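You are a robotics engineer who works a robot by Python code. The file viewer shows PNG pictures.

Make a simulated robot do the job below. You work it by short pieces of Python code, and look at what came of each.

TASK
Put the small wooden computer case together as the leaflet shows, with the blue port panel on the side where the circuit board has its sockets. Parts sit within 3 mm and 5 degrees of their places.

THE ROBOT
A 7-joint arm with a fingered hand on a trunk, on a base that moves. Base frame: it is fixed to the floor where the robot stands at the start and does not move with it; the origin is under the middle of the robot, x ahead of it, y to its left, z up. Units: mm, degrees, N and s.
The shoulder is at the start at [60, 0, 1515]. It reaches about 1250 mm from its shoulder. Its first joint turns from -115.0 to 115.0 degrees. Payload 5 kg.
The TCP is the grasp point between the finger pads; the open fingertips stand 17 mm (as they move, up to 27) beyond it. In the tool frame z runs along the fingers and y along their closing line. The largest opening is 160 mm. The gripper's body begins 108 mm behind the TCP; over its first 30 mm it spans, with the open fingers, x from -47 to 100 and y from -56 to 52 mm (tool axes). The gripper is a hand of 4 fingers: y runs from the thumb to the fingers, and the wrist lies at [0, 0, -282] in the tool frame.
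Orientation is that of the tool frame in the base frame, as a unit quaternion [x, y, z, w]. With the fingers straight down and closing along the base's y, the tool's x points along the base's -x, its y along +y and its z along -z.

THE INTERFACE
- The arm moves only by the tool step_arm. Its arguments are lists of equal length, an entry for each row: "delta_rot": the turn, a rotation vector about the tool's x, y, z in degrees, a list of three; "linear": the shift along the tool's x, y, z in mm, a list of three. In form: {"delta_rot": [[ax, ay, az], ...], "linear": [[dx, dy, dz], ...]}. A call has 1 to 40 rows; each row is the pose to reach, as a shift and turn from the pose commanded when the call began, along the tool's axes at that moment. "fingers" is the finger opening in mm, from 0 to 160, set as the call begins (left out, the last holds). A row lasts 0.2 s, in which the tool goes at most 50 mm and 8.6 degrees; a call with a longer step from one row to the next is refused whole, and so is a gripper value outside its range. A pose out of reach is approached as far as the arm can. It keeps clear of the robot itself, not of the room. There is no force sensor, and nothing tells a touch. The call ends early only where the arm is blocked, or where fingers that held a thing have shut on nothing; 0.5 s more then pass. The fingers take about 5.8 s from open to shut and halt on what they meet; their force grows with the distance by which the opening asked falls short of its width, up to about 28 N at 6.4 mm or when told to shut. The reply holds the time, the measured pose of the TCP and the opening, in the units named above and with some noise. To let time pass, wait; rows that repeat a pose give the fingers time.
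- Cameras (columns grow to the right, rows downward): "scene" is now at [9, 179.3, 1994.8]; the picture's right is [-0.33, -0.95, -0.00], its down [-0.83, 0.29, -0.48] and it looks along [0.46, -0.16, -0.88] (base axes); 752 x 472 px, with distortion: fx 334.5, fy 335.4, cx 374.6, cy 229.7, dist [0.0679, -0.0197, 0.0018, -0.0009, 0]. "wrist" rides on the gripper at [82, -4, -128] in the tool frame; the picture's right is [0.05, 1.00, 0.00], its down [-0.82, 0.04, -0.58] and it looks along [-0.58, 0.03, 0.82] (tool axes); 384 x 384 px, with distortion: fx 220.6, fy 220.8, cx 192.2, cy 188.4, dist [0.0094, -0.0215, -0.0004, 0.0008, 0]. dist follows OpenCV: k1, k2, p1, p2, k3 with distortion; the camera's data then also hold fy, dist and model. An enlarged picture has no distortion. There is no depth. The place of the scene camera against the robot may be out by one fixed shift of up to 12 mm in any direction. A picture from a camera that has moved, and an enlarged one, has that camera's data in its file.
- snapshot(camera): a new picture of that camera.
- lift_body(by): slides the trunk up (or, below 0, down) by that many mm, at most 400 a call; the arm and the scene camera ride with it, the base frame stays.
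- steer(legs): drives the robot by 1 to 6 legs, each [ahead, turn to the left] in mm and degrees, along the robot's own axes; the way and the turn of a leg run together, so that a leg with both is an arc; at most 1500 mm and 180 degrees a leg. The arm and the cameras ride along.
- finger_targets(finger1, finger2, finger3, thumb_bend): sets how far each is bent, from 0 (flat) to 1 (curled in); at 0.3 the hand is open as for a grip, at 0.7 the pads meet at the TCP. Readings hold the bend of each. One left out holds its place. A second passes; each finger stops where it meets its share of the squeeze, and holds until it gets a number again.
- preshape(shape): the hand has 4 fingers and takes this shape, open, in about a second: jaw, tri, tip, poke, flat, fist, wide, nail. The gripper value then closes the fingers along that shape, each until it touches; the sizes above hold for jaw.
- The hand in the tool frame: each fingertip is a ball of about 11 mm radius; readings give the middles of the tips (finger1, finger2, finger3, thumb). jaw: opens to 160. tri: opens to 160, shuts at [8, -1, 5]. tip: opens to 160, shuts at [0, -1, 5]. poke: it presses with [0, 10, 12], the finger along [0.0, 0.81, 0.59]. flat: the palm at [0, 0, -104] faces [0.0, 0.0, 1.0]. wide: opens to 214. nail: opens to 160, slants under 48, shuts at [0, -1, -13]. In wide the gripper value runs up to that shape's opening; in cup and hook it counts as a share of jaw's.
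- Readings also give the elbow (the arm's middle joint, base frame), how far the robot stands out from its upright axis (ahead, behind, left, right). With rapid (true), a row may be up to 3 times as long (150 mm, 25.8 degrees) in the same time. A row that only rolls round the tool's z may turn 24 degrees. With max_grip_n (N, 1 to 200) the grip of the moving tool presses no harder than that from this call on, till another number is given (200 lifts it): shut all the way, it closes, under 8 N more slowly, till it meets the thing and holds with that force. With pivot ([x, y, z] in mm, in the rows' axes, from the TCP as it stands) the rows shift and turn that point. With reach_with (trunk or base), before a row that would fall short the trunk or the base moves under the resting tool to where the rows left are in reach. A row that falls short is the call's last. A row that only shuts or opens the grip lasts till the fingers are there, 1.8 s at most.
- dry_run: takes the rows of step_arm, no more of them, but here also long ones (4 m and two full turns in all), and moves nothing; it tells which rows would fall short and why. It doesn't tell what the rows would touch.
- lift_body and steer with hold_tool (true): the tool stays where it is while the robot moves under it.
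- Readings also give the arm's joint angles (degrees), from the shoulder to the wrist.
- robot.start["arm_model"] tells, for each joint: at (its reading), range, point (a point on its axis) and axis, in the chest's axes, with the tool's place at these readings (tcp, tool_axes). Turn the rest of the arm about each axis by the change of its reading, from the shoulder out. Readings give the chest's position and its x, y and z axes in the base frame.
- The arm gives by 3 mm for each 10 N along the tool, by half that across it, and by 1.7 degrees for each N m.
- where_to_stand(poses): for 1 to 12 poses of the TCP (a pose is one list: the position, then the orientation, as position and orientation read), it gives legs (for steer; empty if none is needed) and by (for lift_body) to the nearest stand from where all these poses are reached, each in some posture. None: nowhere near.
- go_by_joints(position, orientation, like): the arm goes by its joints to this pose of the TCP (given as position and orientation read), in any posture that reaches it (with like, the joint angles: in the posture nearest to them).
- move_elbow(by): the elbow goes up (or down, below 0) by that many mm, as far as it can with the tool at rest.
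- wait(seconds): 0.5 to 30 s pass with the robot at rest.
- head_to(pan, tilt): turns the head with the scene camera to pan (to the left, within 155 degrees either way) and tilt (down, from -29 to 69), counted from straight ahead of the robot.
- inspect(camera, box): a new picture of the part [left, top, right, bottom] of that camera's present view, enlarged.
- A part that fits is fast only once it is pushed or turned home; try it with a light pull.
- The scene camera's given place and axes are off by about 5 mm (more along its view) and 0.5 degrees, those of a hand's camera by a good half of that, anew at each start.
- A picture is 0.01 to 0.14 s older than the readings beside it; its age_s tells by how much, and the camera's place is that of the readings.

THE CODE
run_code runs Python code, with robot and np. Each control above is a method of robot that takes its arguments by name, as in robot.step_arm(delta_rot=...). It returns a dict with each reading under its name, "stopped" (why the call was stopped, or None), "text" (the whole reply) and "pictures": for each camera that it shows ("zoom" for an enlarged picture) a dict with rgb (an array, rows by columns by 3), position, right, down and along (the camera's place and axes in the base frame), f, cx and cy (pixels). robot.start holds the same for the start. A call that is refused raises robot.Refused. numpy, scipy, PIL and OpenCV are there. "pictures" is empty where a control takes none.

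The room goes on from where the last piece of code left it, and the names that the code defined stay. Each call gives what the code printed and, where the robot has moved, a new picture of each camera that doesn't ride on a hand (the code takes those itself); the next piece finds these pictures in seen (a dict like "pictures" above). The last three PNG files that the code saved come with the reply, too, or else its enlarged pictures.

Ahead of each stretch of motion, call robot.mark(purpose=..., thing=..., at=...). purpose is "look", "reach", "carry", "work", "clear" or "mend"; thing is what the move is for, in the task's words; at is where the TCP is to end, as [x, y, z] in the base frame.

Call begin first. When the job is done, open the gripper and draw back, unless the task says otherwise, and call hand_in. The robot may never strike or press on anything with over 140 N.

Request:
begin()

```text
The code runs in /workdir/runs/start0.
clock: 0.0
position: [477.8, -361.5, 1117.5]
orientation: [0.0, 1.0, 0.0, 0.0]
gripper_width: 160.1
shape: jaw
bend: [0.3, 0.3, 0.3, 0.3]
fingertips: [[30.5, 90.3, 6.9], [0.5, 89.5, 6.8], [-30.3, 89.9, 7.7], [0.5, -91.9, 3.8]]
joint angles: [47.4, 46.1, 7.7, 118.7, -20.1, 16.3, -112.7]
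elbow: [327.1, -284.0, 1827.4]
trunk travel left (down, up): [-870.0, 120.0]
robot x, y, heading: [2.1, -2.1, -0.1]
stands out: [541.0, 310.0, 350.0, 470.0]
chest position: [0.9, -0.3, 1513.7]
chest axes: [[1.0, 0.0, -0.0001], [0.0, 1.0, 0.0001], [0.0001, -0.0001, 1.0]]
head pan, tilt: [-19.0, 61.2]
at 0 s; pictures: scene
```

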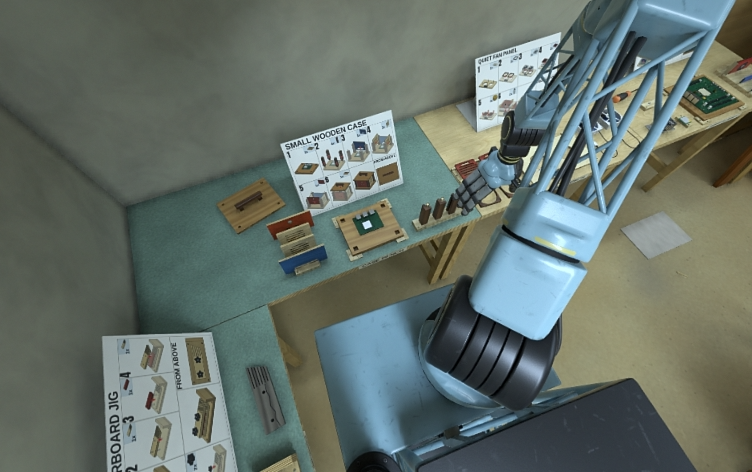

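```python
from PIL import Image
import cv2, json
print(robot.start.keys())
print(robot.start['arm_model'])
def save(p,name):
    Image.fromarray(p['rgb']).save(name)
r=robot.inspect(camera='scene',box=[275,105,410,220]); z1=r['pictures']['zoom']; print(z1['rgb'].shape,{k:v for k,v in z1.items() if k!='rgb'})
print(r['text'])
save(z1,'leaf.png')
r=robot.inspect(camera='scene',box=[205,165,345,290]); z2=r['pictures']['zoom'];save(z2,'a.png')
r=robot.inspect(camera='scene',box=[325,165,475,280]); z3=r['pictures']['zoom'];save(z3,'b.png')
```

```text
dict_keys(['stopped', 'text', 'clock', 'position', 'orientation', 'gripper_width', 'shape', 'bend', 'fingertips', 'joint angles', 'elbow', 'trunk travel left (down, up)', 'robot x, y, heading', 'stands out', 'chest position', 'chest axes', 'head pan, tilt', 'pictures', 'arm_model'])
{'at': [47.38, 46.14, 7.69, 118.72, -20.07, 16.34, -112.71], 'range': [[-112.0, 112.0], [-18.0, 155.0], [-147.0, 147.0], [2.0, 147.0], [-164.0, 164.0], [-115.0, 115.0], [-172.0, 172.0]], 'point': [[59.9, 0.2, -99.9], [59.9, 0.2, 0.1], [133.0, -79.3, 103.9], [328.0, -282.6, 315.1], [396.4, -327.3, 185.1], [477.8, -361.4, -115.6], [477.8, -361.5, -185.6]], 'axis': [[0.0001, -0.0001, -1.0], [0.7358, 0.6772, 0.0], [0.4882, -0.5305, 0.693], [0.6664, 0.7393, 0.0964], [0.2596, -0.1088, -0.9596], [0.3862, 0.9224, -0.0002], [0.0, -0.0002, -1.0]], 'slides': [False, False, False, False, False, False, False], 'tcp': [477.8, -361.5, -397.3], 'tool_axes': [[-1.0, 0.0, 0.0], [0.0, 1.0, -0.0002], [0.0, -0.0002, -1.0]]}
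(472, 752, 3) {'position': array([   9. ,  179.3, 1994.8]), 'right': array([-3.257e-01, -9.455e-01, -1.000e-04]), 'down': array([-0.8282,  0.2853, -0.4824]), 'along': array([ 0.4561, -0.157 , -0.876 ]), 'f': 1386.4, 'cx': 507.7, 'cy': 511.5, 'age_s': 0.096}
4.14 times; it has an f, cx and cy of its own
at 0 s; pictures: leaf.png, a.png, b.png
```

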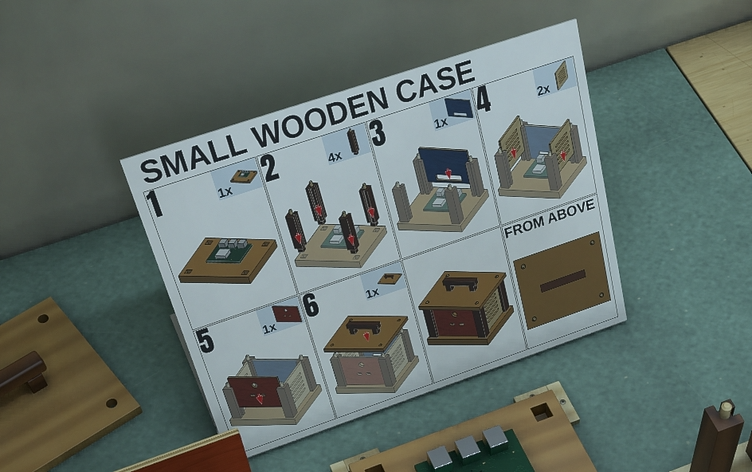

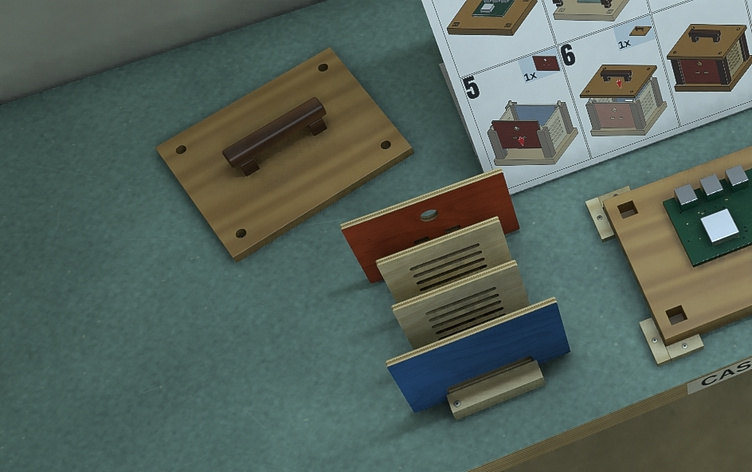

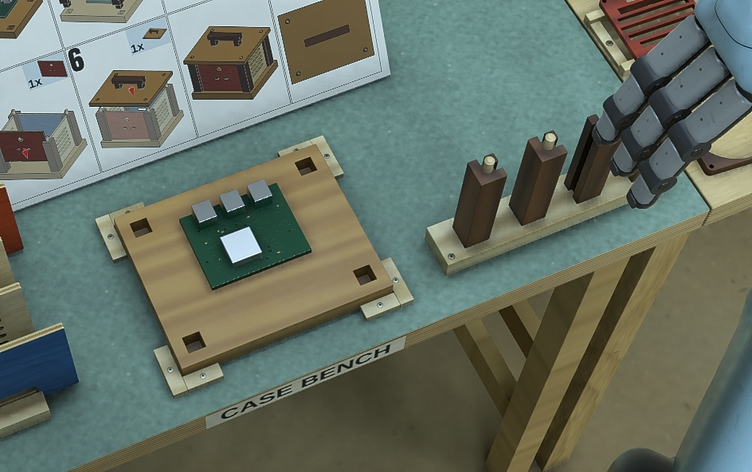

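```python
def zoom(box,name=None,cam='scene',up=1):
    r=robot.inspect(camera=cam,box=box); z=r['pictures']['zoom']
    if name:
        im=Image.fromarray(z['rgb'])
        if up!=1: im=im.resize((int(im.width*up),int(im.height*up)),Image.LANCZOS)
        im.save(name)
    return z
z=zoom([290,135,350,180],'l1.png',up=1.6);print(z['f'])
zoom([340,118,400,165],'l2.png',up=1.6)
zoom([298,165,380,212],'l3.png',up=1.6)
```

```text
3524.2
at 0 s; pictures: l1.png, l2.png, l3.png
```

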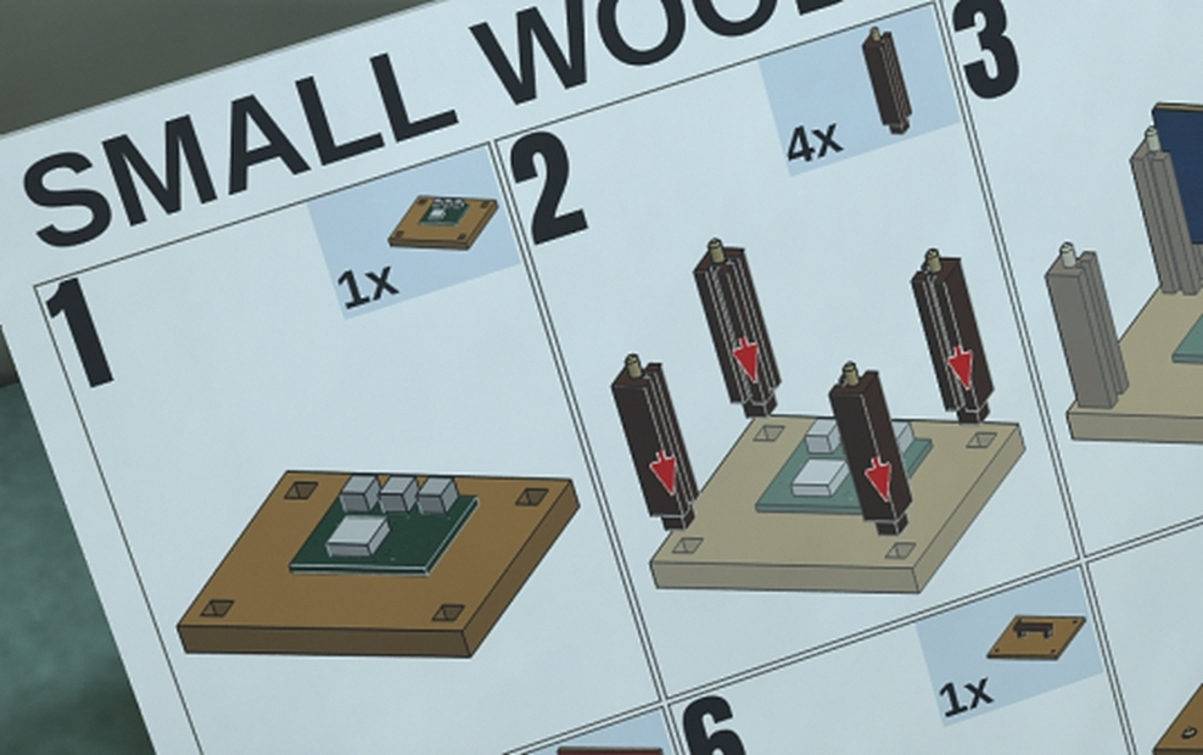

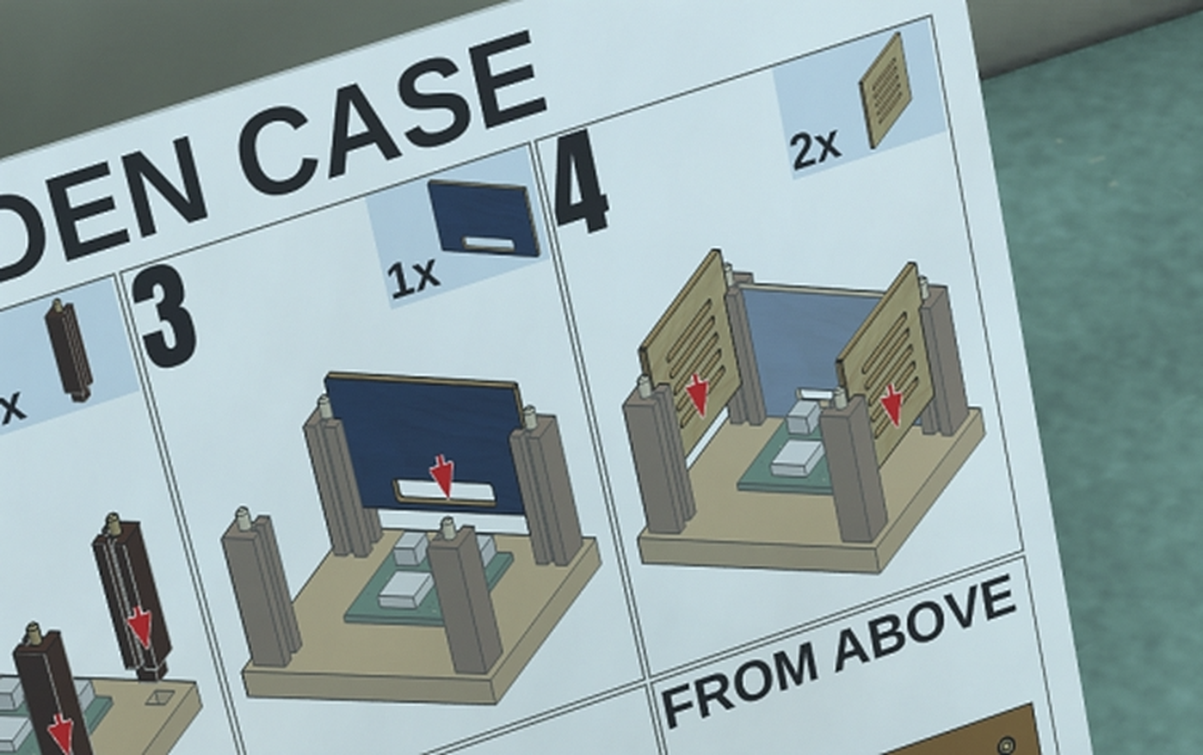

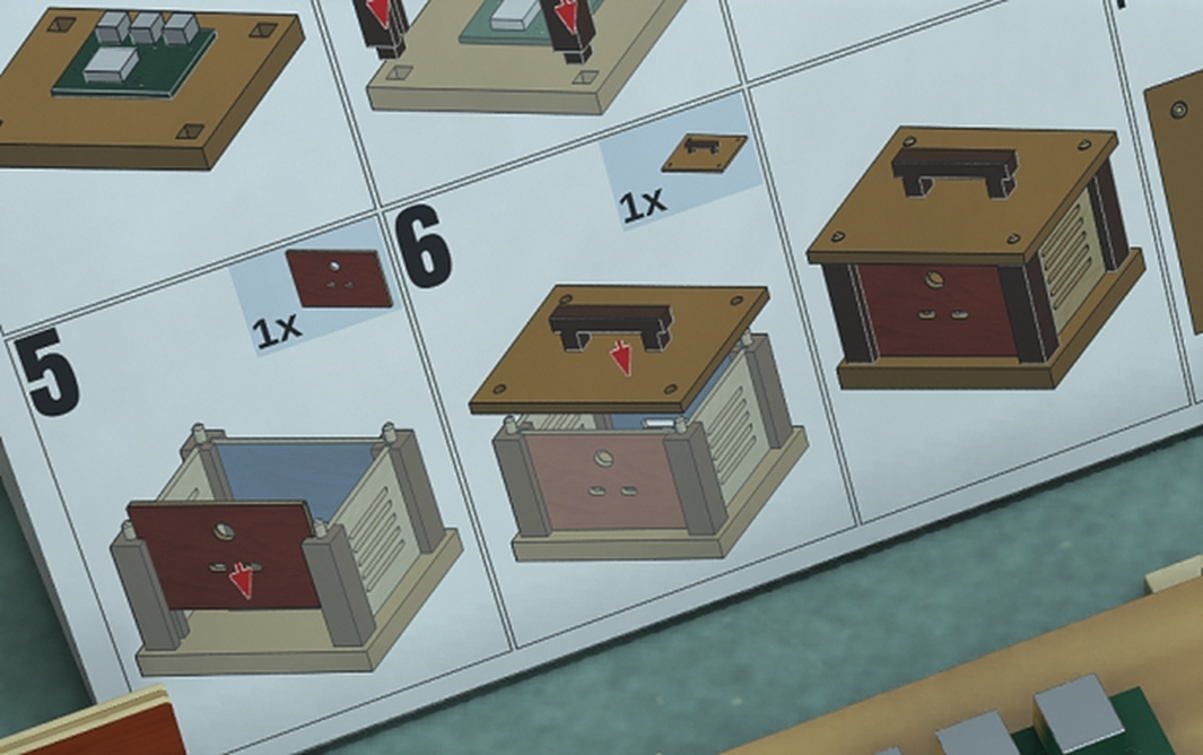

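```python
zp=zoom([405,185,470,235],'l1.png',up=1.6)
zb=zoom([328,195,413,265],'l2.png',up=1.6)
r=robot.snapshot(camera='wrist');w0=r['pictures']['wrist'];print({k:v for k,v in w0.items() if k!='rgb'})
Image.fromarray(w0['rgb']).resize((900,900),Image.LANCZOS).save('l3.png')
```

```text
{'position': array([ 395.9, -365.8, 1244.2]), 'right': array([-5.280e-02,  9.986e-01, -2.000e-04]), 'down': array([0.8146, 0.0432, 0.5785]), 'along': array([ 0.5777,  0.0304, -0.8156]), 'f': 220.6, 'cx': 192.2, 'cy': 188.4, 'fy': 220.8, 'dist': array([ 0.0094, -0.0215, -0.0004,  0.0008,  0.    ]), 'model': 'radial', 'age_s': 0.087}
at 0 s; pictures: l1.png, l2.png, l3.png
```

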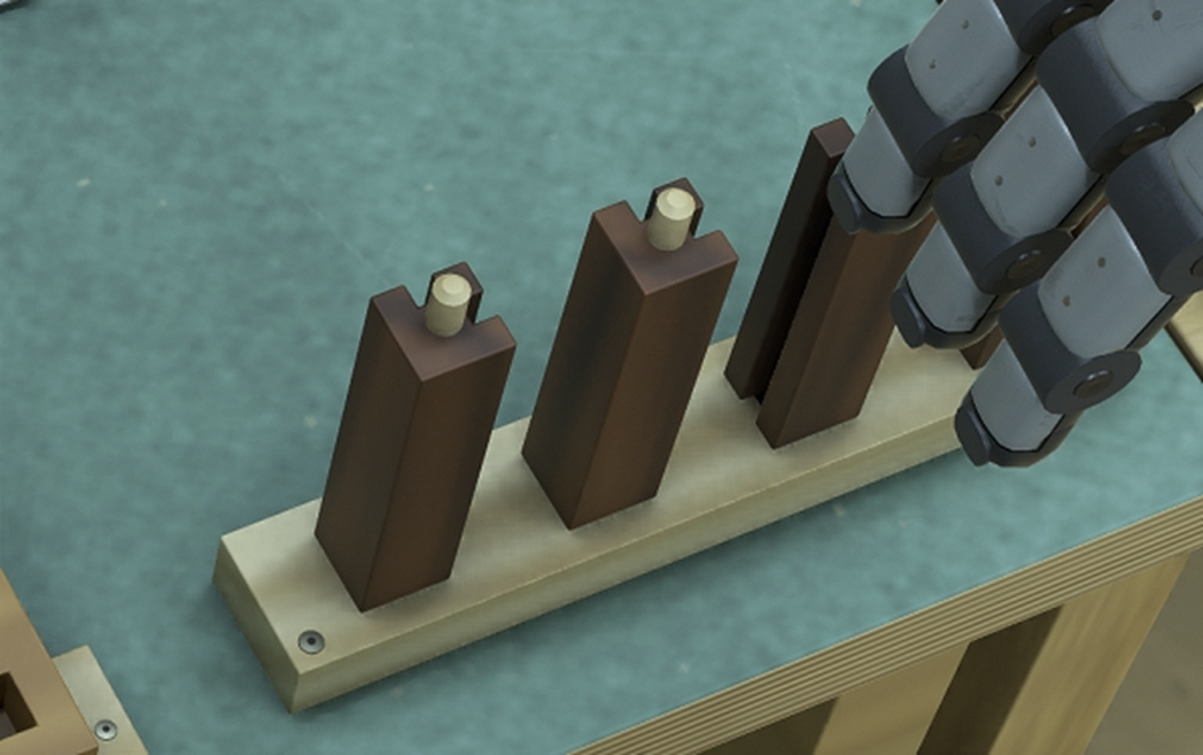

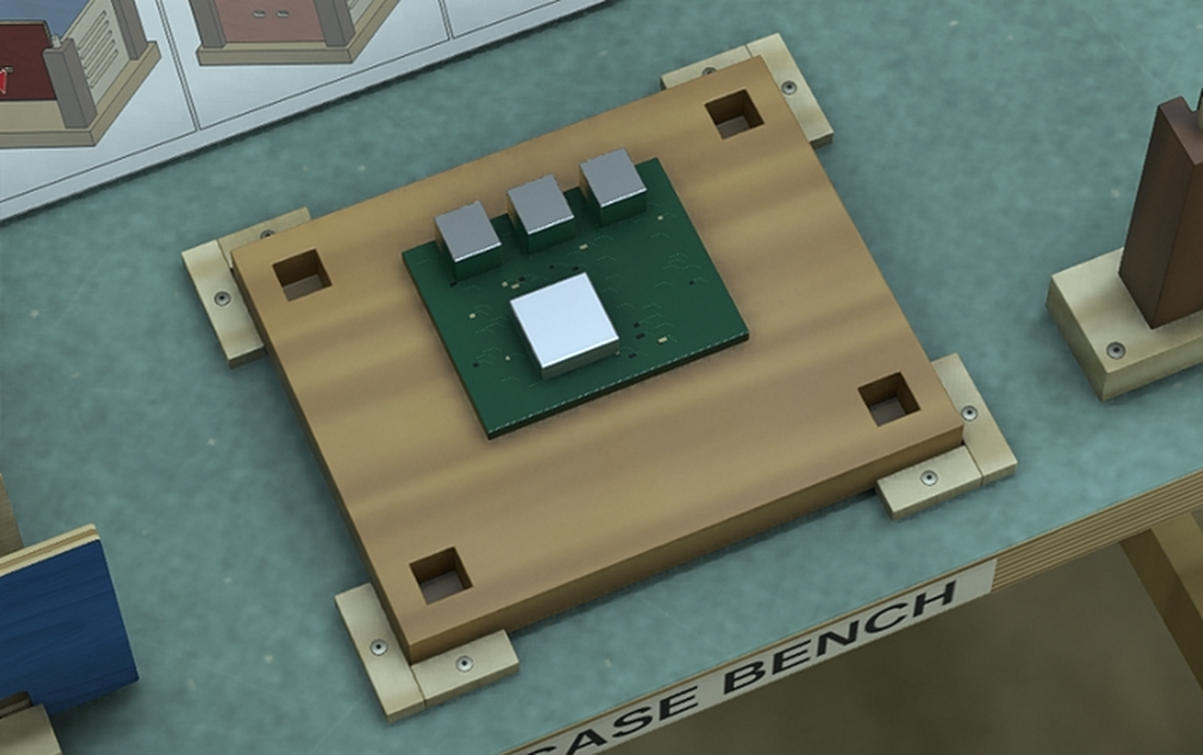

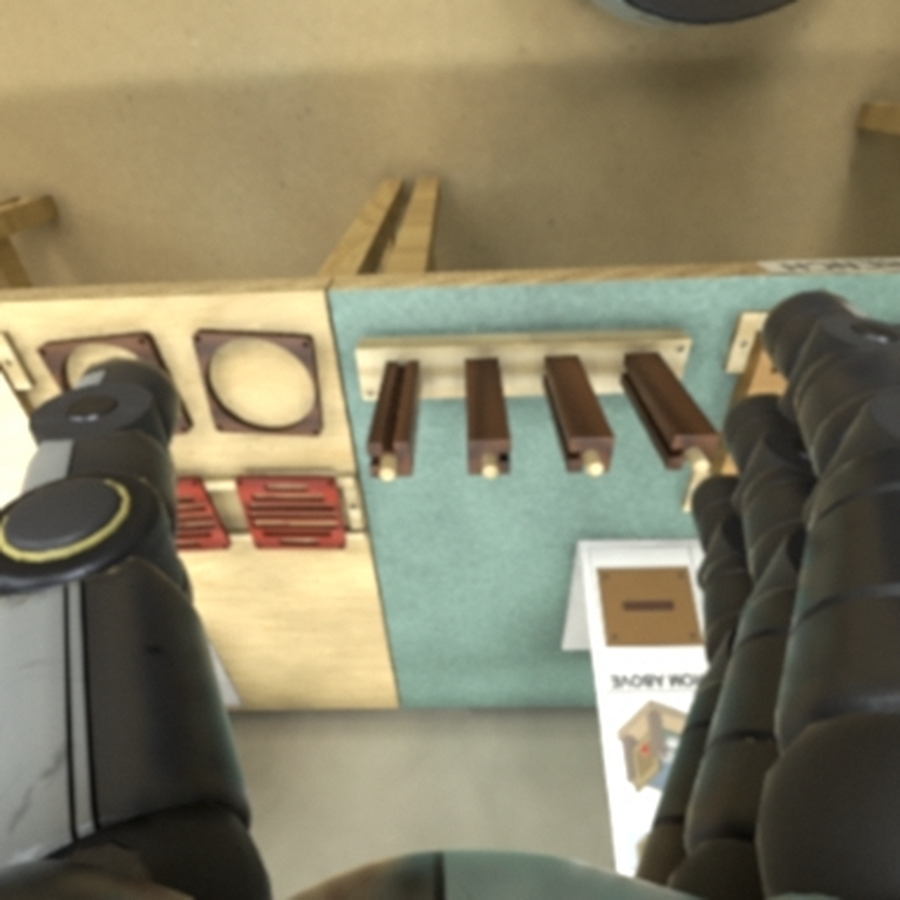

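```python
wa=zoom([145,130,230,215],'l1.png',cam='wrist',up=2.5)
wb=zoom([225,128,315,218],'l2.png',cam='wrist',up=2.5)
for z in (wa,wb,zp,zb): print(z['rgb'].shape,{k:v for k,v in z.items() if k!='rgb'})
```

```text
(384, 384, 3) {'position': array([ 395.9, -365.8, 1244.2]), 'right': array([-5.280e-02,  9.986e-01, -2.000e-04]), 'down': array([0.8146, 0.0432, 0.5785]), 'along': array([ 0.5777,  0.0304, -0.8156]), 'f': 997.3, 'cx': 213.3, 'cy': 263.7, 'age_s': 0.087}
(384, 384, 3) {'position': array([ 395.9, -365.8, 1244.2]), 'right': array([-5.280e-02,  9.986e-01, -2.000e-04]), 'down': array([0.8146, 0.0432, 0.5785]), 'along': array([ 0.5777,  0.0304, -0.8156]), 'f': 942.4, 'cx': -139.9, 'cy': 257.5, 'age_s': 0.087}
(472, 752, 3) {'position': array([   9. ,  179.3, 1994.8]), 'right': array([-3.257e-01, -9.455e-01, -1.000e-04]), 'down': array([-0.8282,  0.2853, -0.4824]), 'along': array([ 0.4561, -0.157 , -0.876 ]), 'f': 3168.4, 'cx': -217.7, 'cy': 421.6, 'age_s': 0.096}
(472, 752, 3) {'position': array([   9. ,  179.3, 1994.8]), 'right': array([-3.257e-01, -9.455e-01, -1.000e-04]), 'down': array([-0.8282,  0.2853, -0.4824]), 'along': array([ 0.4561, -0.157 , -0.876 ]), 'f': 2259.5, 'cx': 403.4, 'cy': 233.8, 'age_s': 0.096}
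at 0 s; pictures: l1.png, l2.png
```

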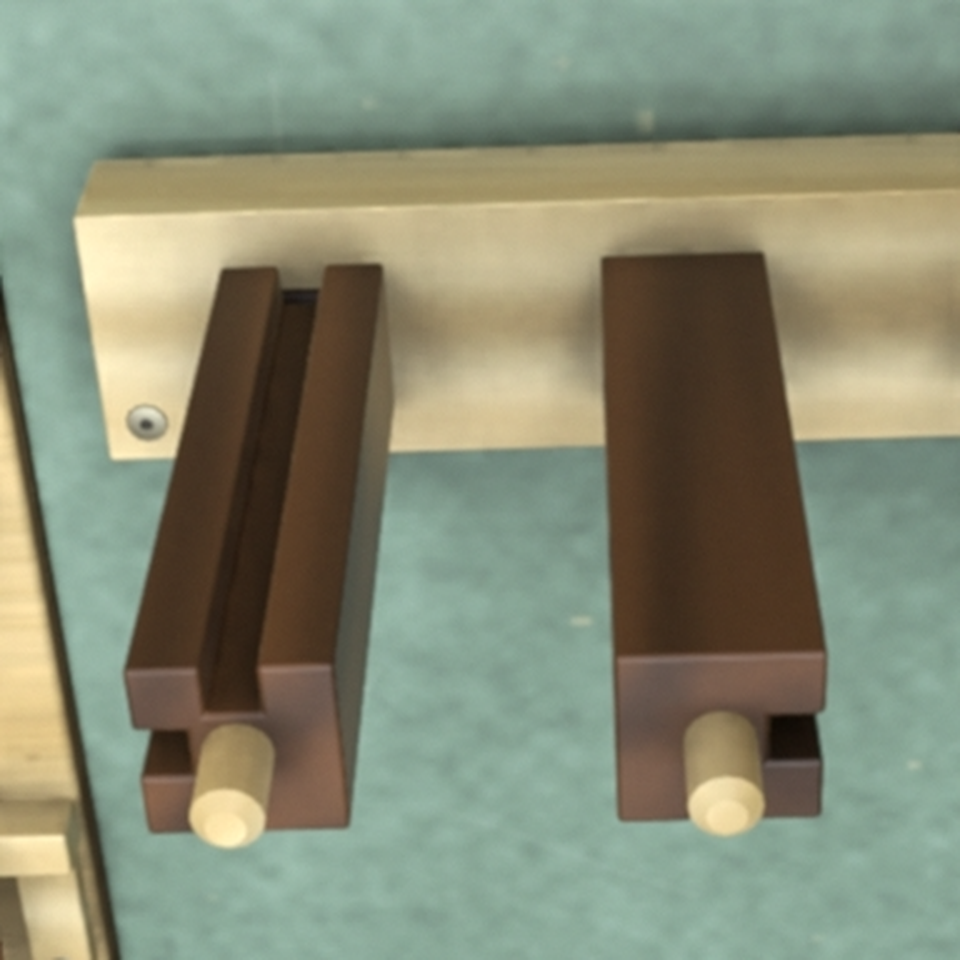

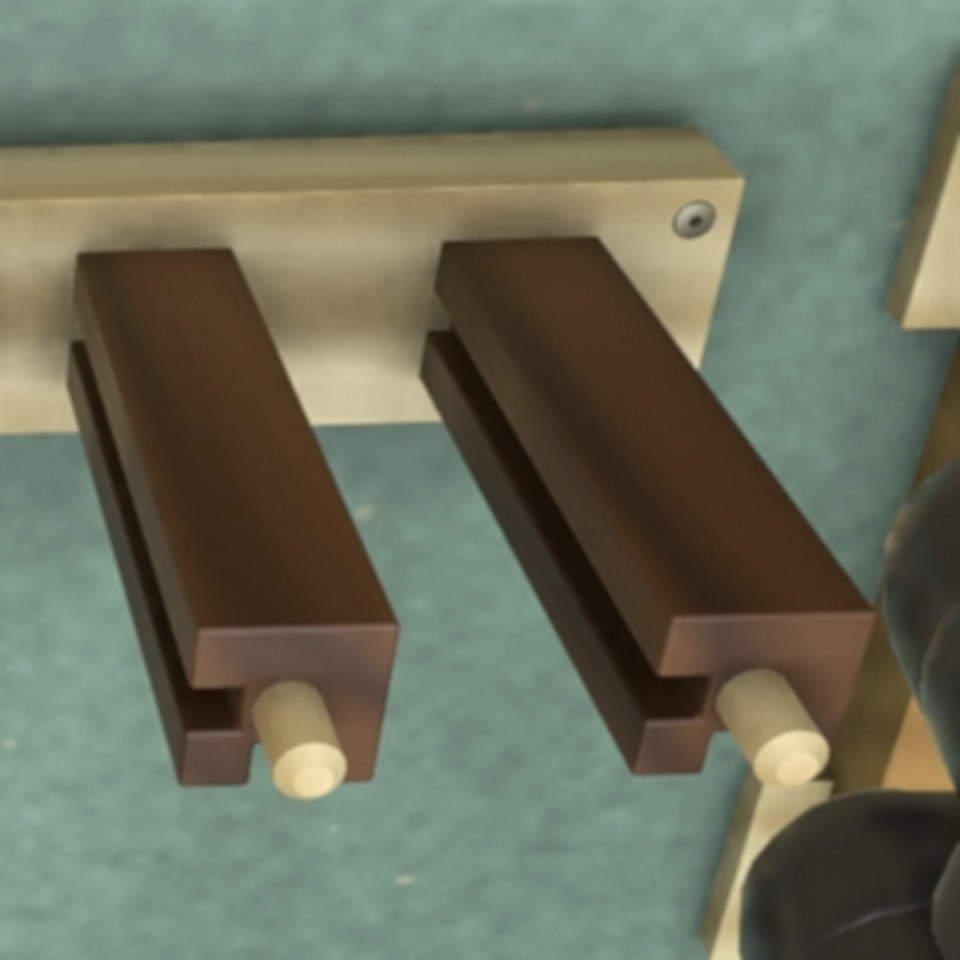

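```python
from scipy.spatial.transform import Rotation as Rot
from scipy.optimize import least_squares
np.set_printoptions(precision=2,suppress=True,linewidth=160)
def ray(p,u,v,up=1):
    u=(u+0.5)/up-0.5; v=(v+0.5)/up-0.5
    if 'dist' in p and p['dist'] is not None:
        K=np.array([[p['f'],0,p['cx']],[0,p.get('fy',p['f']),p['cy']],[0,0,1]])
        x,y=cv2.undistortPoints(np.array([[[u,v]]],float),K,np.array(p['dist'],float))[0,0]
    else:
        x=(u-p['cx'])/p['f'];y=(v-p['cy'])/p['f']
    d=np.array(p['along'])+x*np.array(p['right'])+y*np.array(p['down'])
    return np.array(p['position'],float),d/np.linalg.norm(d)
def onz(p,u,v,z,up=1):
    o,d=ray(p,u,v,up);return o+d*(z-o[2])/d[2]
def tri(rays):
    A=np.zeros((3,3));b=np.zeros(3)
    for o,d in rays:
        M=np.eye(3)-np.outer(d,d);A+=M;b+=M@o
    x=np.linalg.solve(A,b)
    return x,[np.linalg.norm(np.cross(x-o,d)) for o,d in rays]
def proj(p,X,up=1):
    X=np.atleast_2d(X)-p['position']
    z=X@p['along'];u=p['f']*(X@p['right'])/z+p['cx'];v=p['f']*(X@p['down'])/z+p['cy']
    return np.c_[(u+.5)*up-.5,(v+.5)*up-.5]
pairs={'screw':((311,642),(694,219)),'rackTL':((299,672),(745,179)),'rackBL':((292,714),(697,128)),
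'p1top_nl':((421,380),(873,613)),'p1top_nr':((516,346),(673,617)),'p1bot_nl':((361,611),(598,238)),'p1bot_nr':((449,578),(443,242)),
'p1dow':((452,287),(797,767)),'p2dow':((677,201),(313,777)),'p2top_nl':((645,294),(398,625)),'p2top_nr':((738,259),(198,629)),'p2bot_nl':((570,529),(231,250)),'p2bot_nr':((657,496),(78,254))}
for k,(a,b) in pairs.items():
    print(k,*tri([ray(zp,*a,1.6),ray(wb,*b,2.5)]))
```

```text
screw [ 551.98 -181.98  877.28] [np.float64(5.763246650281703), np.float64(5.763246650281631)]
rackTL [ 544.71 -175.68  877.19] [np.float64(5.518998804438277), np.float64(5.5189988044383735)]
rackBL [ 544.49 -176.    855.67] [np.float64(5.849270103086633), np.float64(5.849270103086533)]
p1top_nl [ 555.04 -198.14  989.98] [np.float64(6.227557033032323), np.float64(6.227557033032583)]
p1top_nr [ 557.1  -223.44  989.37] [np.float64(6.517359718844109), np.float64(6.5173597188441805)]
p1bot_nl [ 555.97 -197.33  877.83] [np.float64(5.8087798929679115), np.float64(5.808779892967887)]
p1bot_nr [ 558.44 -222.79  876.57] [np.float64(6.0154271542595925), np.float64(6.015427154259695)]
p1dow [ 568.13 -209.74 1005.79] [np.float64(6.597663128113689), np.float64(6.597663128113378)]
p2dow [ 573.51 -270.2  1005.07] [np.float64(6.673296552191992), np.float64(6.67329655219216)]
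p2top_nl [ 560.61 -258.52  989.  ] [np.float64(6.424700841774384), np.float64(6.42470084177419)]
p2top_nr [ 562.99 -284.09  988.27] [np.float64(6.549987553366137), np.float64(6.549987553366387)]
p2bot_nl [ 562.04 -258.17  875.96] [np.float64(6.068401525106255), np.float64(6.068401525106345)]
p2bot_nr [ 564.42 -283.82  875.02] [np.float64(6.230830130271131), np.float64(6.230830130271013)]
at 0 s; pictures: none, as the robot has not moved
```

```python
for i in range(4):
    r=robot.snapshot(camera='wrist');p=r['pictures']['wrist']
    print(r.keys() if i==0 else '',r.get('position'),r.get('orientation'),p['position'],p['along']*100,p['age_s'],r.get('clock'))
print(r['text'])
zr=zoom([260,205,335,282],'l1.png',up=1.6)
zl=zoom([212,172,292,238],'l2.png',up=1.6)
```

```text
dict_keys(['stopped', 'text', 'taken', 'pictures']) None None [ 395.9 -365.8 1244.2] [ 57.77   3.04 -81.56] 0.087 None
 None None [ 395.9 -365.8 1244.2] [ 57.77   3.04 -81.56] 0.087 None
 None None [ 395.9 -365.8 1244.2] [ 57.77   3.04 -81.56] 0.087 None
 None None [ 395.9 -365.8 1244.2] [ 57.77   3.04 -81.56] 0.087 None
taken
at 0 s; pictures: l1.png, l2.png
```

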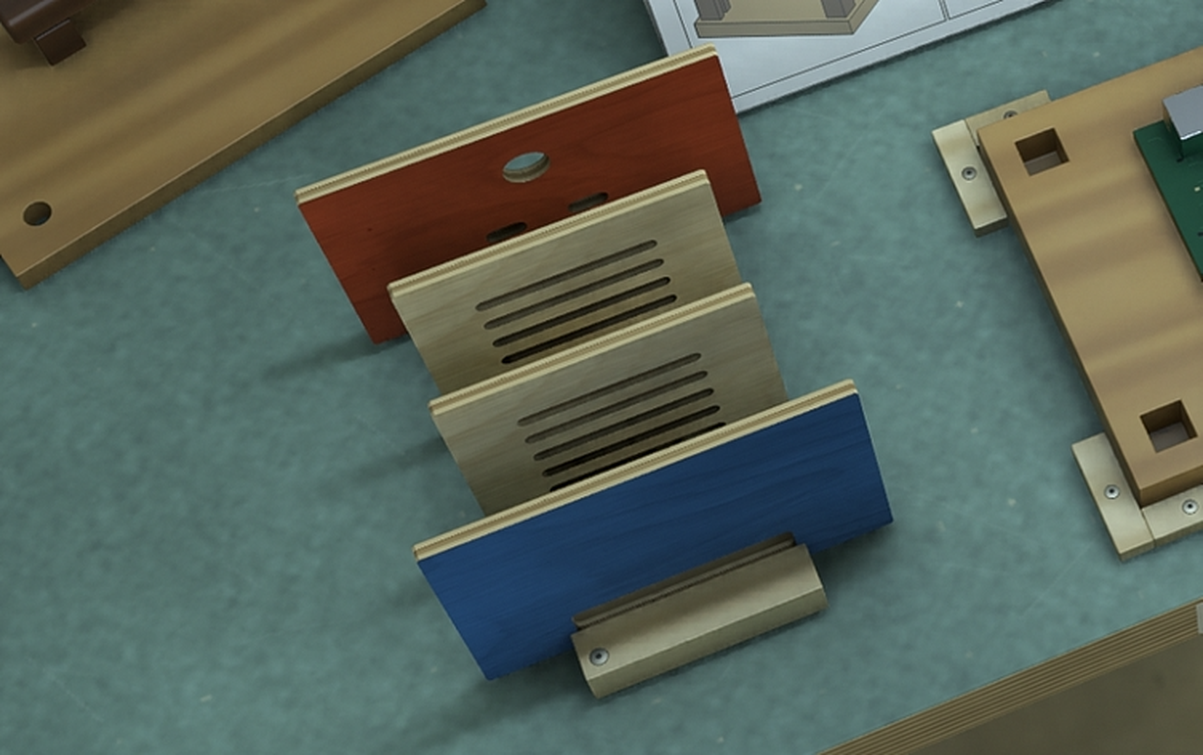

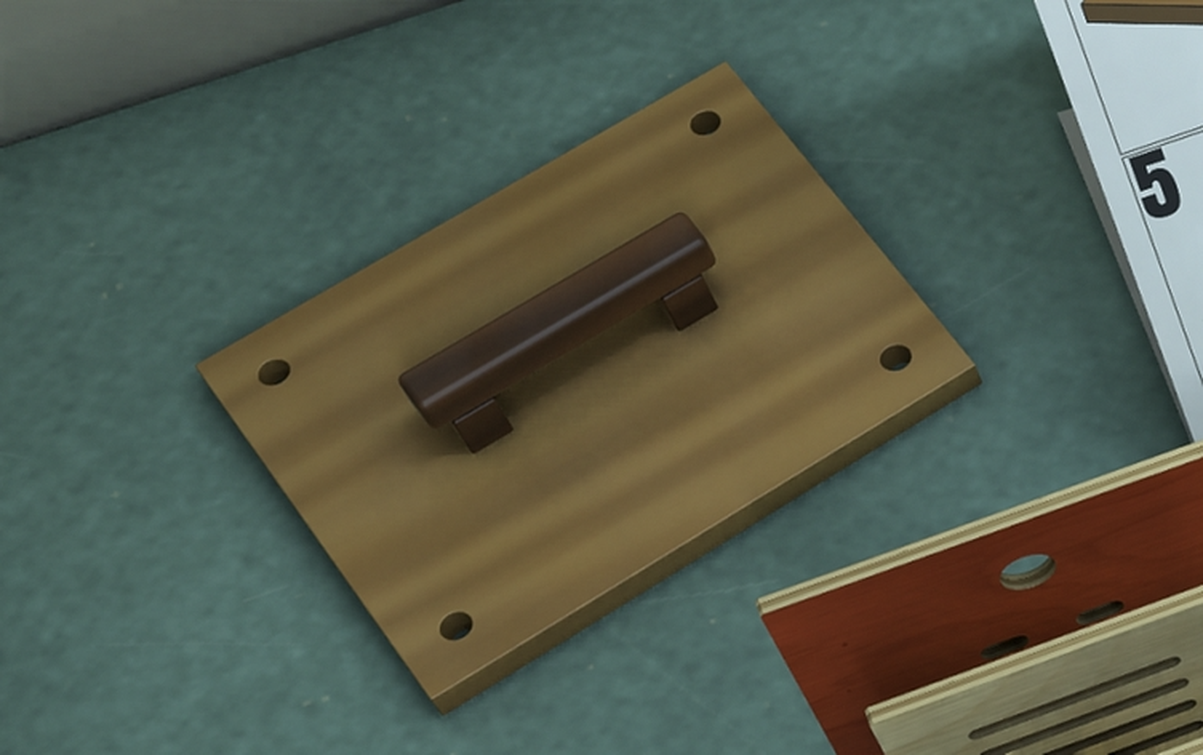

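```python
for k,(a,b) in pairs.items():
    X,_=tri([ray(zp,*a,1.6),ray(wb,*b,2.5)])
    print(k,onz(zp,*a,X[2],1.6),onz(wb,*b,X[2],2.5))
ZT=855
def show(p,pts,z,up=1.6):
    P=np.array([onz(p,*q,z,up) for q in pts]); print(P,'mean',P.mean(0),'sides',np.linalg.norm(P-np.roll(P,-1,0),axis=1),'ang',np.degrees(np.arctan2(*(np.roll(P,-1,0)-P)[:,1::-1].T)))
    return P
print('base');show(zb,[(231,251),(759,55),(963,424),(409,645)],ZT+22)
for n,h in dict(FL=[(272,265),(315,249),(331,285),(288,301)],FR=[(704,104),(745,89),(764,123),(721,139)],NR=[(857,388),(901,371),(920,409),(876,426)],NL=[(409,564),(455,546),(472,586),(426,604)]).items():
    print(n);show(zb,h,ZT+22)
print('lid');show(zl,[(197,365),(726,62),(975,363),(434,699)],ZT+12);show(zl,[(274,372),(705,122),(896,357),(456,626)],ZT+12)
print('blue');show(zr,[(413,549),(852,379),(857,392),(418,561)],ZT+118)
print('v1');show(zr,[(429,403),(748,283),(752,295),(433,415)],ZT+118)
print('v2');show(zr,[(388,286),(705,169),(709,181),(392,297)],ZT+118)
print('red');show(zr,[(295,192),(714,44),(718,55),(299,204)],ZT+118)
print('bluebot');show(zr,[(488,680),(893,520)],ZT+6)
print('leaflet bottom');show(z1,[(627,320),(245,458)],ZT,1)
for zz in (1050,1080,1110): show(z1,[(577,19),(121,159)],zz,1)
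```

```text
screw [ 545.59 -181.43  877.28] [ 558.27 -180.51  877.28]
rackTL [ 538.61 -175.27  877.19] [ 550.69 -174.18  877.19]
rackBL [ 538.06 -175.71  855.67] [ 550.77 -174.41  855.67]
p1top_nl [ 548.01 -196.37  989.98] [ 562.43 -196.69  989.98]
p1top_nr [ 549.75 -221.41  989.37] [ 564.86 -222.32  989.37]
p1bot_nl [ 549.52 -196.69  877.83] [ 562.35 -195.99  877.83]
p1bot_nr [ 551.76 -222.05  876.57] [ 565.06 -221.6   876.57]
p1dow [ 560.68 -207.34 1005.79] [ 576.27 -208.49 1005.79]
p2dow [ 566.04 -267.18 1005.07] [ 581.76 -270.09 1005.07]
p2top_nl [ 553.38 -256.23  989.  ] [ 568.29 -257.97  989.  ]
p2top_nr [ 555.63 -281.53  988.27] [ 570.82 -283.98  988.27]
p2bot_nl [ 555.29 -257.3   875.96] [ 568.74 -257.25  875.96]
p2bot_nr [ 557.48 -282.84  875.02] [ 571.32 -283.09  875.02]
base
[[ 687.5   103.52  877.  ]
 [ 705.21 -104.82  877.  ]
 [ 536.03 -119.65  877.  ]
 [ 518.12   88.95  877.  ]] mean [611.71  -8.   877.  ] sides [209.09 169.82 209.37 170.01] ang [ -85.14 -174.99   94.91    4.92]
FL
[[677.07  91.21 877.  ]
 [678.46  74.72 877.  ]
 [662.21  73.56 877.  ]
 [660.87  89.96 877.  ]] mean [669.65  82.36 877.  ] sides [16.55 16.3  16.46 16.26] ang [ -85.19 -175.93   94.67    4.39]
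FR
[[691.44 -78.32 877.  ]
 [692.73 -94.81 877.  ]
 [676.44 -96.37 877.  ]
 [675.03 -79.12 877.  ]] mean [683.91 -87.16 877.  ] sides [16.55 16.36 17.31 16.43] ang [ -85.54 -174.54   94.67    2.8 ]
NR
[[ 561.58  -89.61  877.  ]
 [ 562.92 -106.71  877.  ]
 [ 546.51 -107.56  877.  ]
 [ 545.22  -90.56  877.  ]] mean [554.06 -98.61 877.  ] sides [17.15 16.43 17.05 16.39] ang [ -85.51 -177.02   94.35    3.32]
NL
[[547.24  79.93 877.  ]
 [548.65  62.94 877.  ]
 [532.24  62.03 877.  ]
 [530.88  78.93 877.  ]] mean [539.75  70.96 877.  ] sides [17.05 16.43 16.95 16.39] ang [ -85.25 -176.84   94.6     3.52]
lid
[[911.75 532.39 867.  ]
 [983.22 334.77 867.  ]
 [824.15 275.6  867.  ]
 [751.32 472.83 867.  ]] mean [867.61 403.9  867.  ] sides [210.14 169.72 210.25 171.13] ang [ -70.12 -159.59  110.27   20.37]
[[900.04 507.35 867.  ]
 [958.66 346.71 867.  ]
 [835.61 301.18 867.  ]
 [777.   461.93 867.  ]] mean [867.83 404.29 867.  ] sides [170.99 131.2  171.1  131.16] ang [ -69.95 -159.69  110.03   20.26]
blue
[[533.05 334.55 973.  ]
 [546.83 178.58 973.  ]
 [541.41 178.23 973.  ]
 [528.17 333.82 973.  ]] mean [537.36 256.3  973.  ] sides [156.58   5.43 156.15   4.94] ang [ -84.95 -176.3    94.86    8.54]
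v1
[[585.34 318.68 973.  ]
 [595.21 203.49 973.  ]
 [590.11 203.31 973.  ]
 [580.35 318.29 973.  ]] mean [587.75 260.94 973.  ] sides [115.62   5.11 115.39   5.  ] ang [ -85.1  -178.05   94.85    4.53]
v2
[[635.22 323.28 973.  ]
 [645.33 206.87 973.  ]
 [640.02 206.68 973.  ]
 [630.43 322.79 973.  ]] mean [637.75 264.9  973.  ] sides [116.85   5.31 116.5    4.81] ang [ -85.04 -178.01   94.72    5.81]
red
[[683.7  347.35 973.  ]
 [695.85 191.3  973.  ]
 [690.75 191.05 973.  ]
 [678.34 346.88 973.  ]] mean [687.16 269.15 973.  ] sides [156.52   5.11 156.33   5.38] ang [ -85.55 -177.11   94.55    4.97]
bluebot
[[530.03 335.79 861.  ]
 [543.55 179.07 861.  ]] mean [536.79 257.43 861.  ] sides [157.31 157.31] ang [-85.07  94.93]
leaflet bottom
[[ 772.93 -211.87  855.  ]
 [ 739.88  194.12  855.  ]] mean [756.41  -8.87 855.  ] sides [407.33 407.33] ang [ 94.65 -85.35]
[[ 993.2  -230.47 1050.  ]
 [ 959.07  222.17 1050.  ]] mean [ 976.14   -4.15 1050.  ] sides [453.93 453.93] ang [ 94.31 -85.69]
[[ 961.95 -217.46 1080.  ]
 [ 928.9   220.81 1080.  ]] mean [ 945.43    1.68 1080.  ] sides [439.52 439.52] ang [ 94.31 -85.69]
[[ 930.7  -204.45 1110.  ]
 [ 898.73  219.45 1110.  ]] mean [ 914.72    7.5  1110.  ] sides [425.1 425.1] ang [ 94.31 -85.69]
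at 0 s; pictures: none, as the robot has not moved
```

```python
import time
views={}
def rawproj(p,X):
    X=np.atleast_2d(X)-p['position']
    C=np.c_[X@p['right'],X@p['down'],X@p['along']]
    K=np.array([[p['f'],0,p['cx']],[0,p.get('fy',p['f']),p['cy']],[0,0,1]])
    return cv2.projectPoints(C.astype(float),np.zeros(3),np.zeros(3),K,np.array(p['dist'],float))[0][:,0]
def mosaic(name,cam,box=None,pts=None,margin=8,S=6):
    p=robot.snapshot(camera=cam)['pictures'][cam]
    H,W=p['rgb'].shape[:2]
    if box is None:
        uv=rawproj(p,np.array(pts,float)); box=[*(uv.min(0)-margin),*(uv.max(0)+margin)]
    box=[max(0,box[0]),max(0,box[1]),min(W,box[2]),min(H,box[3])]
    tw,th=int(W/S),int(H/S)
    def starts(a,b,t,M):
        if b-a<=t-4: return [int(np.clip((a+b-t)/2,0,M-t))]
        a=max(0,a-2);b=min(M,b+2)
        n=int(np.ceil((b-a-t)/(t-8)))+1
        return [int(np.clip(round(s),0,M-t)) for s in np.linspace(a,b-t,max(n,1))]
    F=p['f']*S
    K=np.array([[p['f'],0,p['cx']],[0,p['fy'],p['cy']],[0,0,1]])
    c=cv2.undistortPoints(np.array([[[box[0],box[1]]],[[box[2],box[3]]]],float),K,np.array(p['dist'],float))[:,0]*F
    cx,cy=-np.floor(c[0]); w,h=(c[1]-c[0]).astype(int)
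    acc=np.zeros((h,w,3),np.float32);wt=np.zeros((h,w),np.float32)
    wx=np.minimum(np.arange(W),np.arange(W)[::-1]).clip(0,30);wy=np.minimum(np.arange(H),np.arange(H)[::-1]).clip(0,30)
    Wt=np.outer((wy-1).clip(0),(wx-1).clip(0)).astype(np.float32)
    n=0
    for y in starts(box[1],box[3],th,H):
        for x in starts(box[0],box[2],tw,W):
            z=robot.inspect(camera=cam,box=[x,y,x+tw,y+th])['pictures']['zoom'];n+=1
            s=F/z['f'];M=np.array([[s,0,cx-s*z['cx']],[0,s,cy-s*z['cy']]])
            ww=cv2.warpAffine(Wt,M,(w,h));acc+=cv2.warpAffine(z['rgb'].astype(np.float32),M,(w,h),flags=cv2.INTER_CUBIC)*ww[...,None];wt+=ww
    img=(acc/np.maximum(wt,1e-6)[...,None]).clip(0,255).astype(np.uint8)
    v=dict(rgb=img,f=F,cx=cx,cy=cy,cam=cam,valid=wt>0,raw=p,**{k:np.array(p[k],float) for k in('position','right','down','along')})
    views[name]=v; return v
t=time.time()
v=mosaic('s0','scene',box=[210,170,475,285]);save(v,'l1.png');print(v['rgb'].shape,time.time()-t)
v=mosaic('w0','wrist',box=[140,115,345,215]);save(v,'l2.png');print(v['rgb'].shape,time.time()-t)
# pixel convention test
a=zoom([150,140,214,204],cam='wrist');b=zoom([110,100,302,292],cam='wrist')
s=a['f']/b['f'];M=np.array([[s,0,a['cx']-s*b['cx']],[0,s,a['cy']-s*b['cy']]])
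bb=cv2.warpAffine(b['rgb'],M,(384,384),flags=cv2.INTER_CUBIC)
g=lambda i:cv2.GaussianBlur(cv2.cvtColor(i,cv2.COLOR_RGB2GRAY).astype(np.float32),(0,0),2)
print(s,cv2.findTransformECC(g(a['rgb']),g(bb),np.eye(2,3,dtype=np.float32),cv2.MOTION_TRANSLATION))
```

```text
(680, 1568, 3) 15.34195876121521
(599, 1229, 3) 25.462345838546753
3.0 (0.9949551512466951, array([[ 1.  ,  0.  , -0.55],
       [ 0.  ,  1.  , -0.34]], dtype=float32))
at 0 s; pictures: l1.png, l2.png
```

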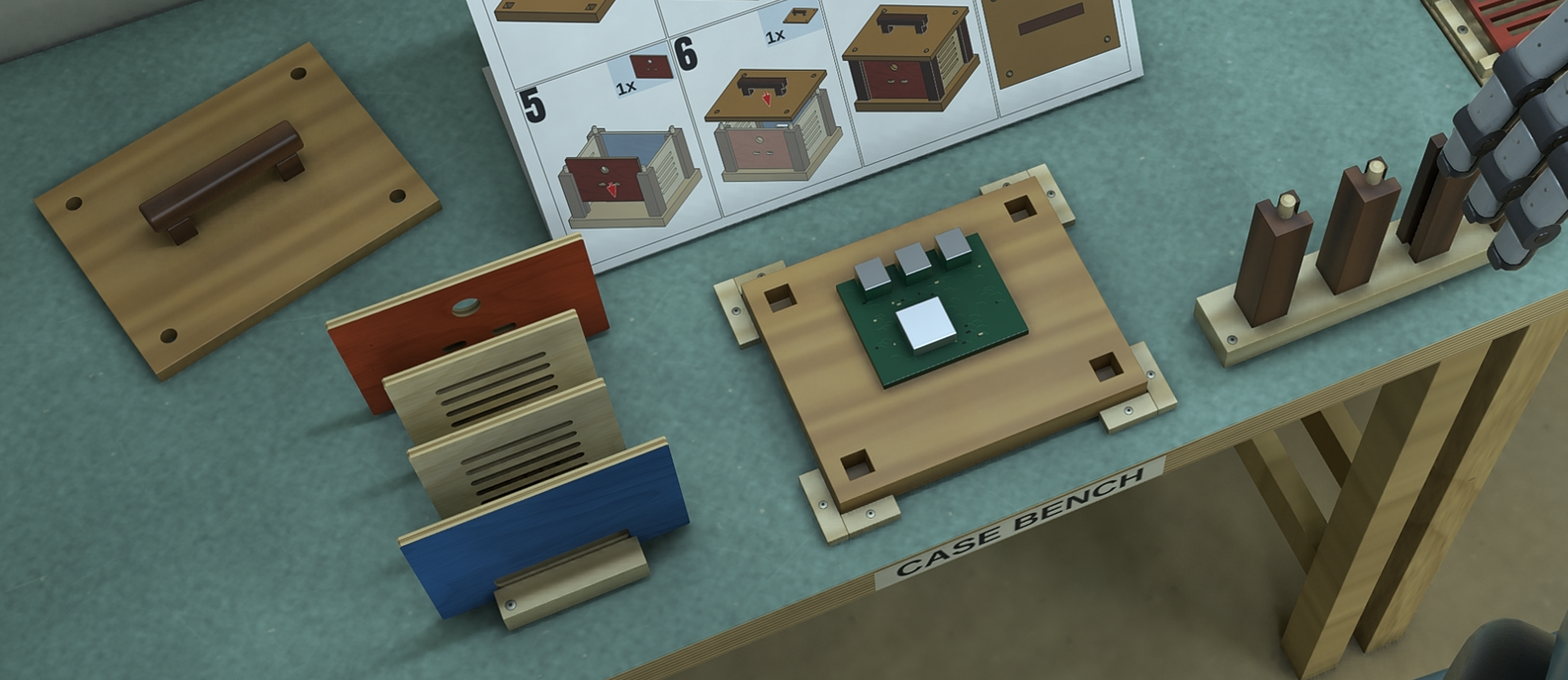

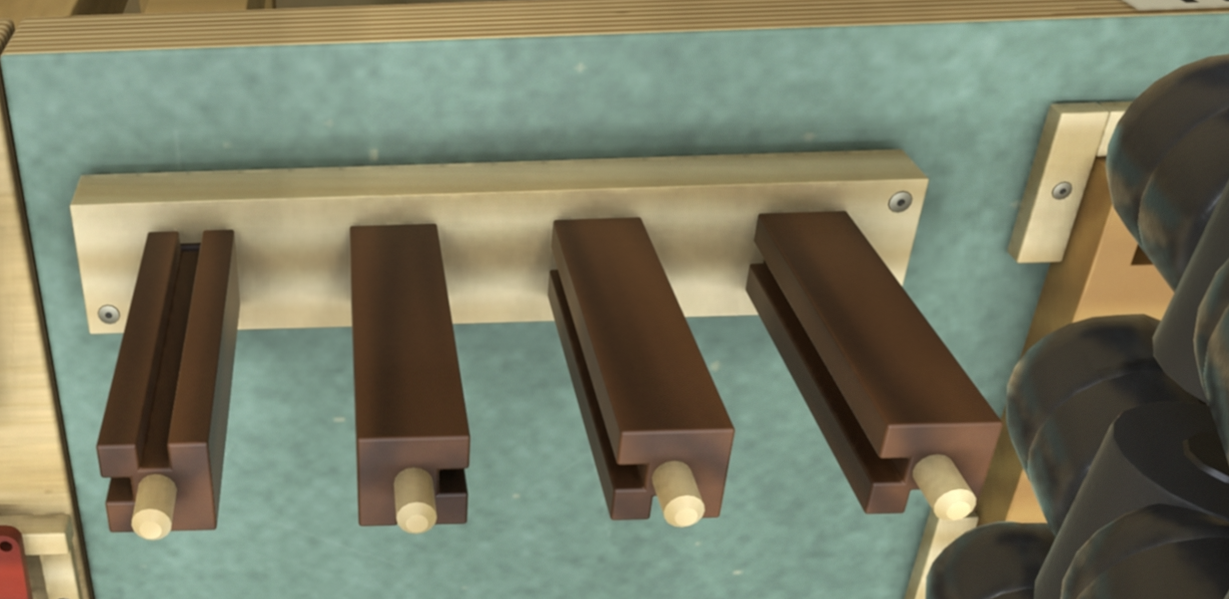

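```python
from scipy.spatial.transform import Slerp
R0=Rot.from_quat([0,1,0,0])
def Rz(psi): return Rot.from_euler('z',psi,degrees=True)*R0
cmd=dict(p=np.array([477.8,-361.5,1116.7]),R=R0)
log=[]
def yawof(R):
    e=(R*R0.inv()).as_euler('zyx',degrees=True);return e
def report(r,full=False):
    global last
    last=r
    R=Rot.from_quat(r['orientation'])
    log.append((cmd['p'].copy(),cmd['R'],r))
    print('t',r['clock'],'stop',r['stopped'],'cmd',cmd['p'],'pos',np.array(r['position']),'dRot',np.degrees((R*cmd['R'].inv()).as_rotvec()),'w',r['gripper_width'])
    if full: print(' tips',r['fingertips'],'bend',r['bend'],'\n J',r['joint angles'],'elbow',r['elbow'],'chest',r['chest position'])
def rows_to(P,Rs):
    Ri=cmd['R'].inv()
    return dict(linear=[Ri.apply(p-cmd['p']).round(3).tolist() for p in P],delta_rot=[np.degrees((Ri*R).as_rotvec()).round(4).tolist() for R in Rs])
def send(P,Rs,full=False,**kw):
    r=robot.step_arm(**rows_to(P,Rs),**kw)
    cmd['p']=np.array(P[-1],float);cmd['R']=Rs[-1]
    report(r,full)
    if r['stopped']: print(r['text'])
    return r
def plan(wps,R1=None,v=35,w=7,blend=30,nmin=1,rspan=(0,1)):
    pts=[cmd['p']]+[np.array(p,float) for p in wps]
    path=[pts[0]]
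    for i in range(1,len(pts)-1):
        a,b,c=pts[i-1],pts[i],pts[i+1]
        la,lc=np.linalg.norm(a-b),np.linalg.norm(c-b);d=min(blend,la/2,lc/2)
        A=b+(a-b)/la*d;C=b+(c-b)/lc*d
        path+=[(1-t)**2*A+2*t*(1-t)*b+t*t*C for t in np.linspace(0,1,12)]
    path=np.array(path+[pts[-1]]);s=np.r_[0,np.cumsum(np.linalg.norm(np.diff(path,axis=0),axis=1))];L=s[-1]
    R1=cmd['R'] if R1 is None else R1
    rv=(R1*cmd['R'].inv()).as_rotvec();ang=np.degrees(np.linalg.norm(rv))
    for n in range(nmin,41):
        vel=np.minimum(np.minimum(np.arange(n)+.6,np.arange(n)[::-1]+.6),2.2);u=np.cumsum(vel)/vel.sum()
        ur=np.clip((u-rspan[0])/(rspan[1]-rspan[0]),0,1)
        if np.diff(np.r_[0,u]).max()*L<=v and np.diff(np.r_[0,ur]).max()*ang<=w: break
    P=[np.array([np.interp(x*L,s,path[:,k]) for k in range(3)]) for x in u];P[-1]=pts[-1]
    return P,[Rot.from_rotvec(rv*x)*cmd['R'] for x in ur]
def move(wps,R1=None,v=35,w=7,blend=30,nmin=1,rspan=(0,1),full=False,**kw):
    return send(*plan(wps,R1,v,w,blend,nmin,rspan),full=full,**kw)
print(robot.dry_run(**rows_to(*plan([[574,-209,1065]],Rz(-85))))['text'])
robot.mark(purpose='reach',thing='first corner post',at=[574,-209,972])
r=robot.preshape(shape='tip');report(r,True)
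r=move([[574,-209,1065]],Rz(-85),fingers=56,nmin=17,full=True)
print(r['pictures'].keys())
v=mosaic('w1','wrist',box=[40,40,344,344]);save(v,'l1.png')
v=mosaic('s1','scene',box=[325,140,490,275]);save(v,'l2.png')
print(views['w1']['position'],views['s1']['position'])
```

```text
every row is in reach
fingertips at the last pose, as now bent (base frame): [[661.0, -171.0, 1059.0], [664.0, -201.0, 1059.0], [666.0, -231.0, 1059.0], [482.0, -217.0, 1062.0]]
t 0.9 stop None cmd [ 477.8 -361.5 1116.7] pos [ 477.8 -361.6 1117.5] dRot [0. 0. 0.] w 160.1
 tips [[29.7, 117.9, -8.3], [0.5, 89.5, 6.8], [-29.2, 118.3, -9.0], [-0.3, -92.4, 2.9]] bend [0.06, 0.3, 0.06, 0.25] 
 J [47.4, 46.1, 7.7, 118.7, -20.1, 16.4, -112.7] elbow [327.1, -284.0, 1827.4] chest [0.9, -0.3, 1513.7]
t 4.7 stop None cmd [ 574. -209. 1065.] pos [ 574.2 -208.8 1065.5] dRot [0.15 0.17 0.27] w 56.1
 tips [[29.9, 125.2, -13.9], [-0.3, 38.0, 5.6], [-30.2, 125.3, -15.3], [-0.6, -41.3, 3.6]] bend [0.01, 0.56, 0.01, 0.56] 
 J [17.0, 52.1, -6.0, 116.3, 22.2, 12.9, -47.7] elbow [462.7, -126.7, 1789.1] chest [1.0, -0.0, 1513.7]
dict_keys([])
[ 562.4 -128.8 1193.3] [   9.1  179.6 1994.8]
at 5 s; pictures: scene, l1.png, l2.png
```

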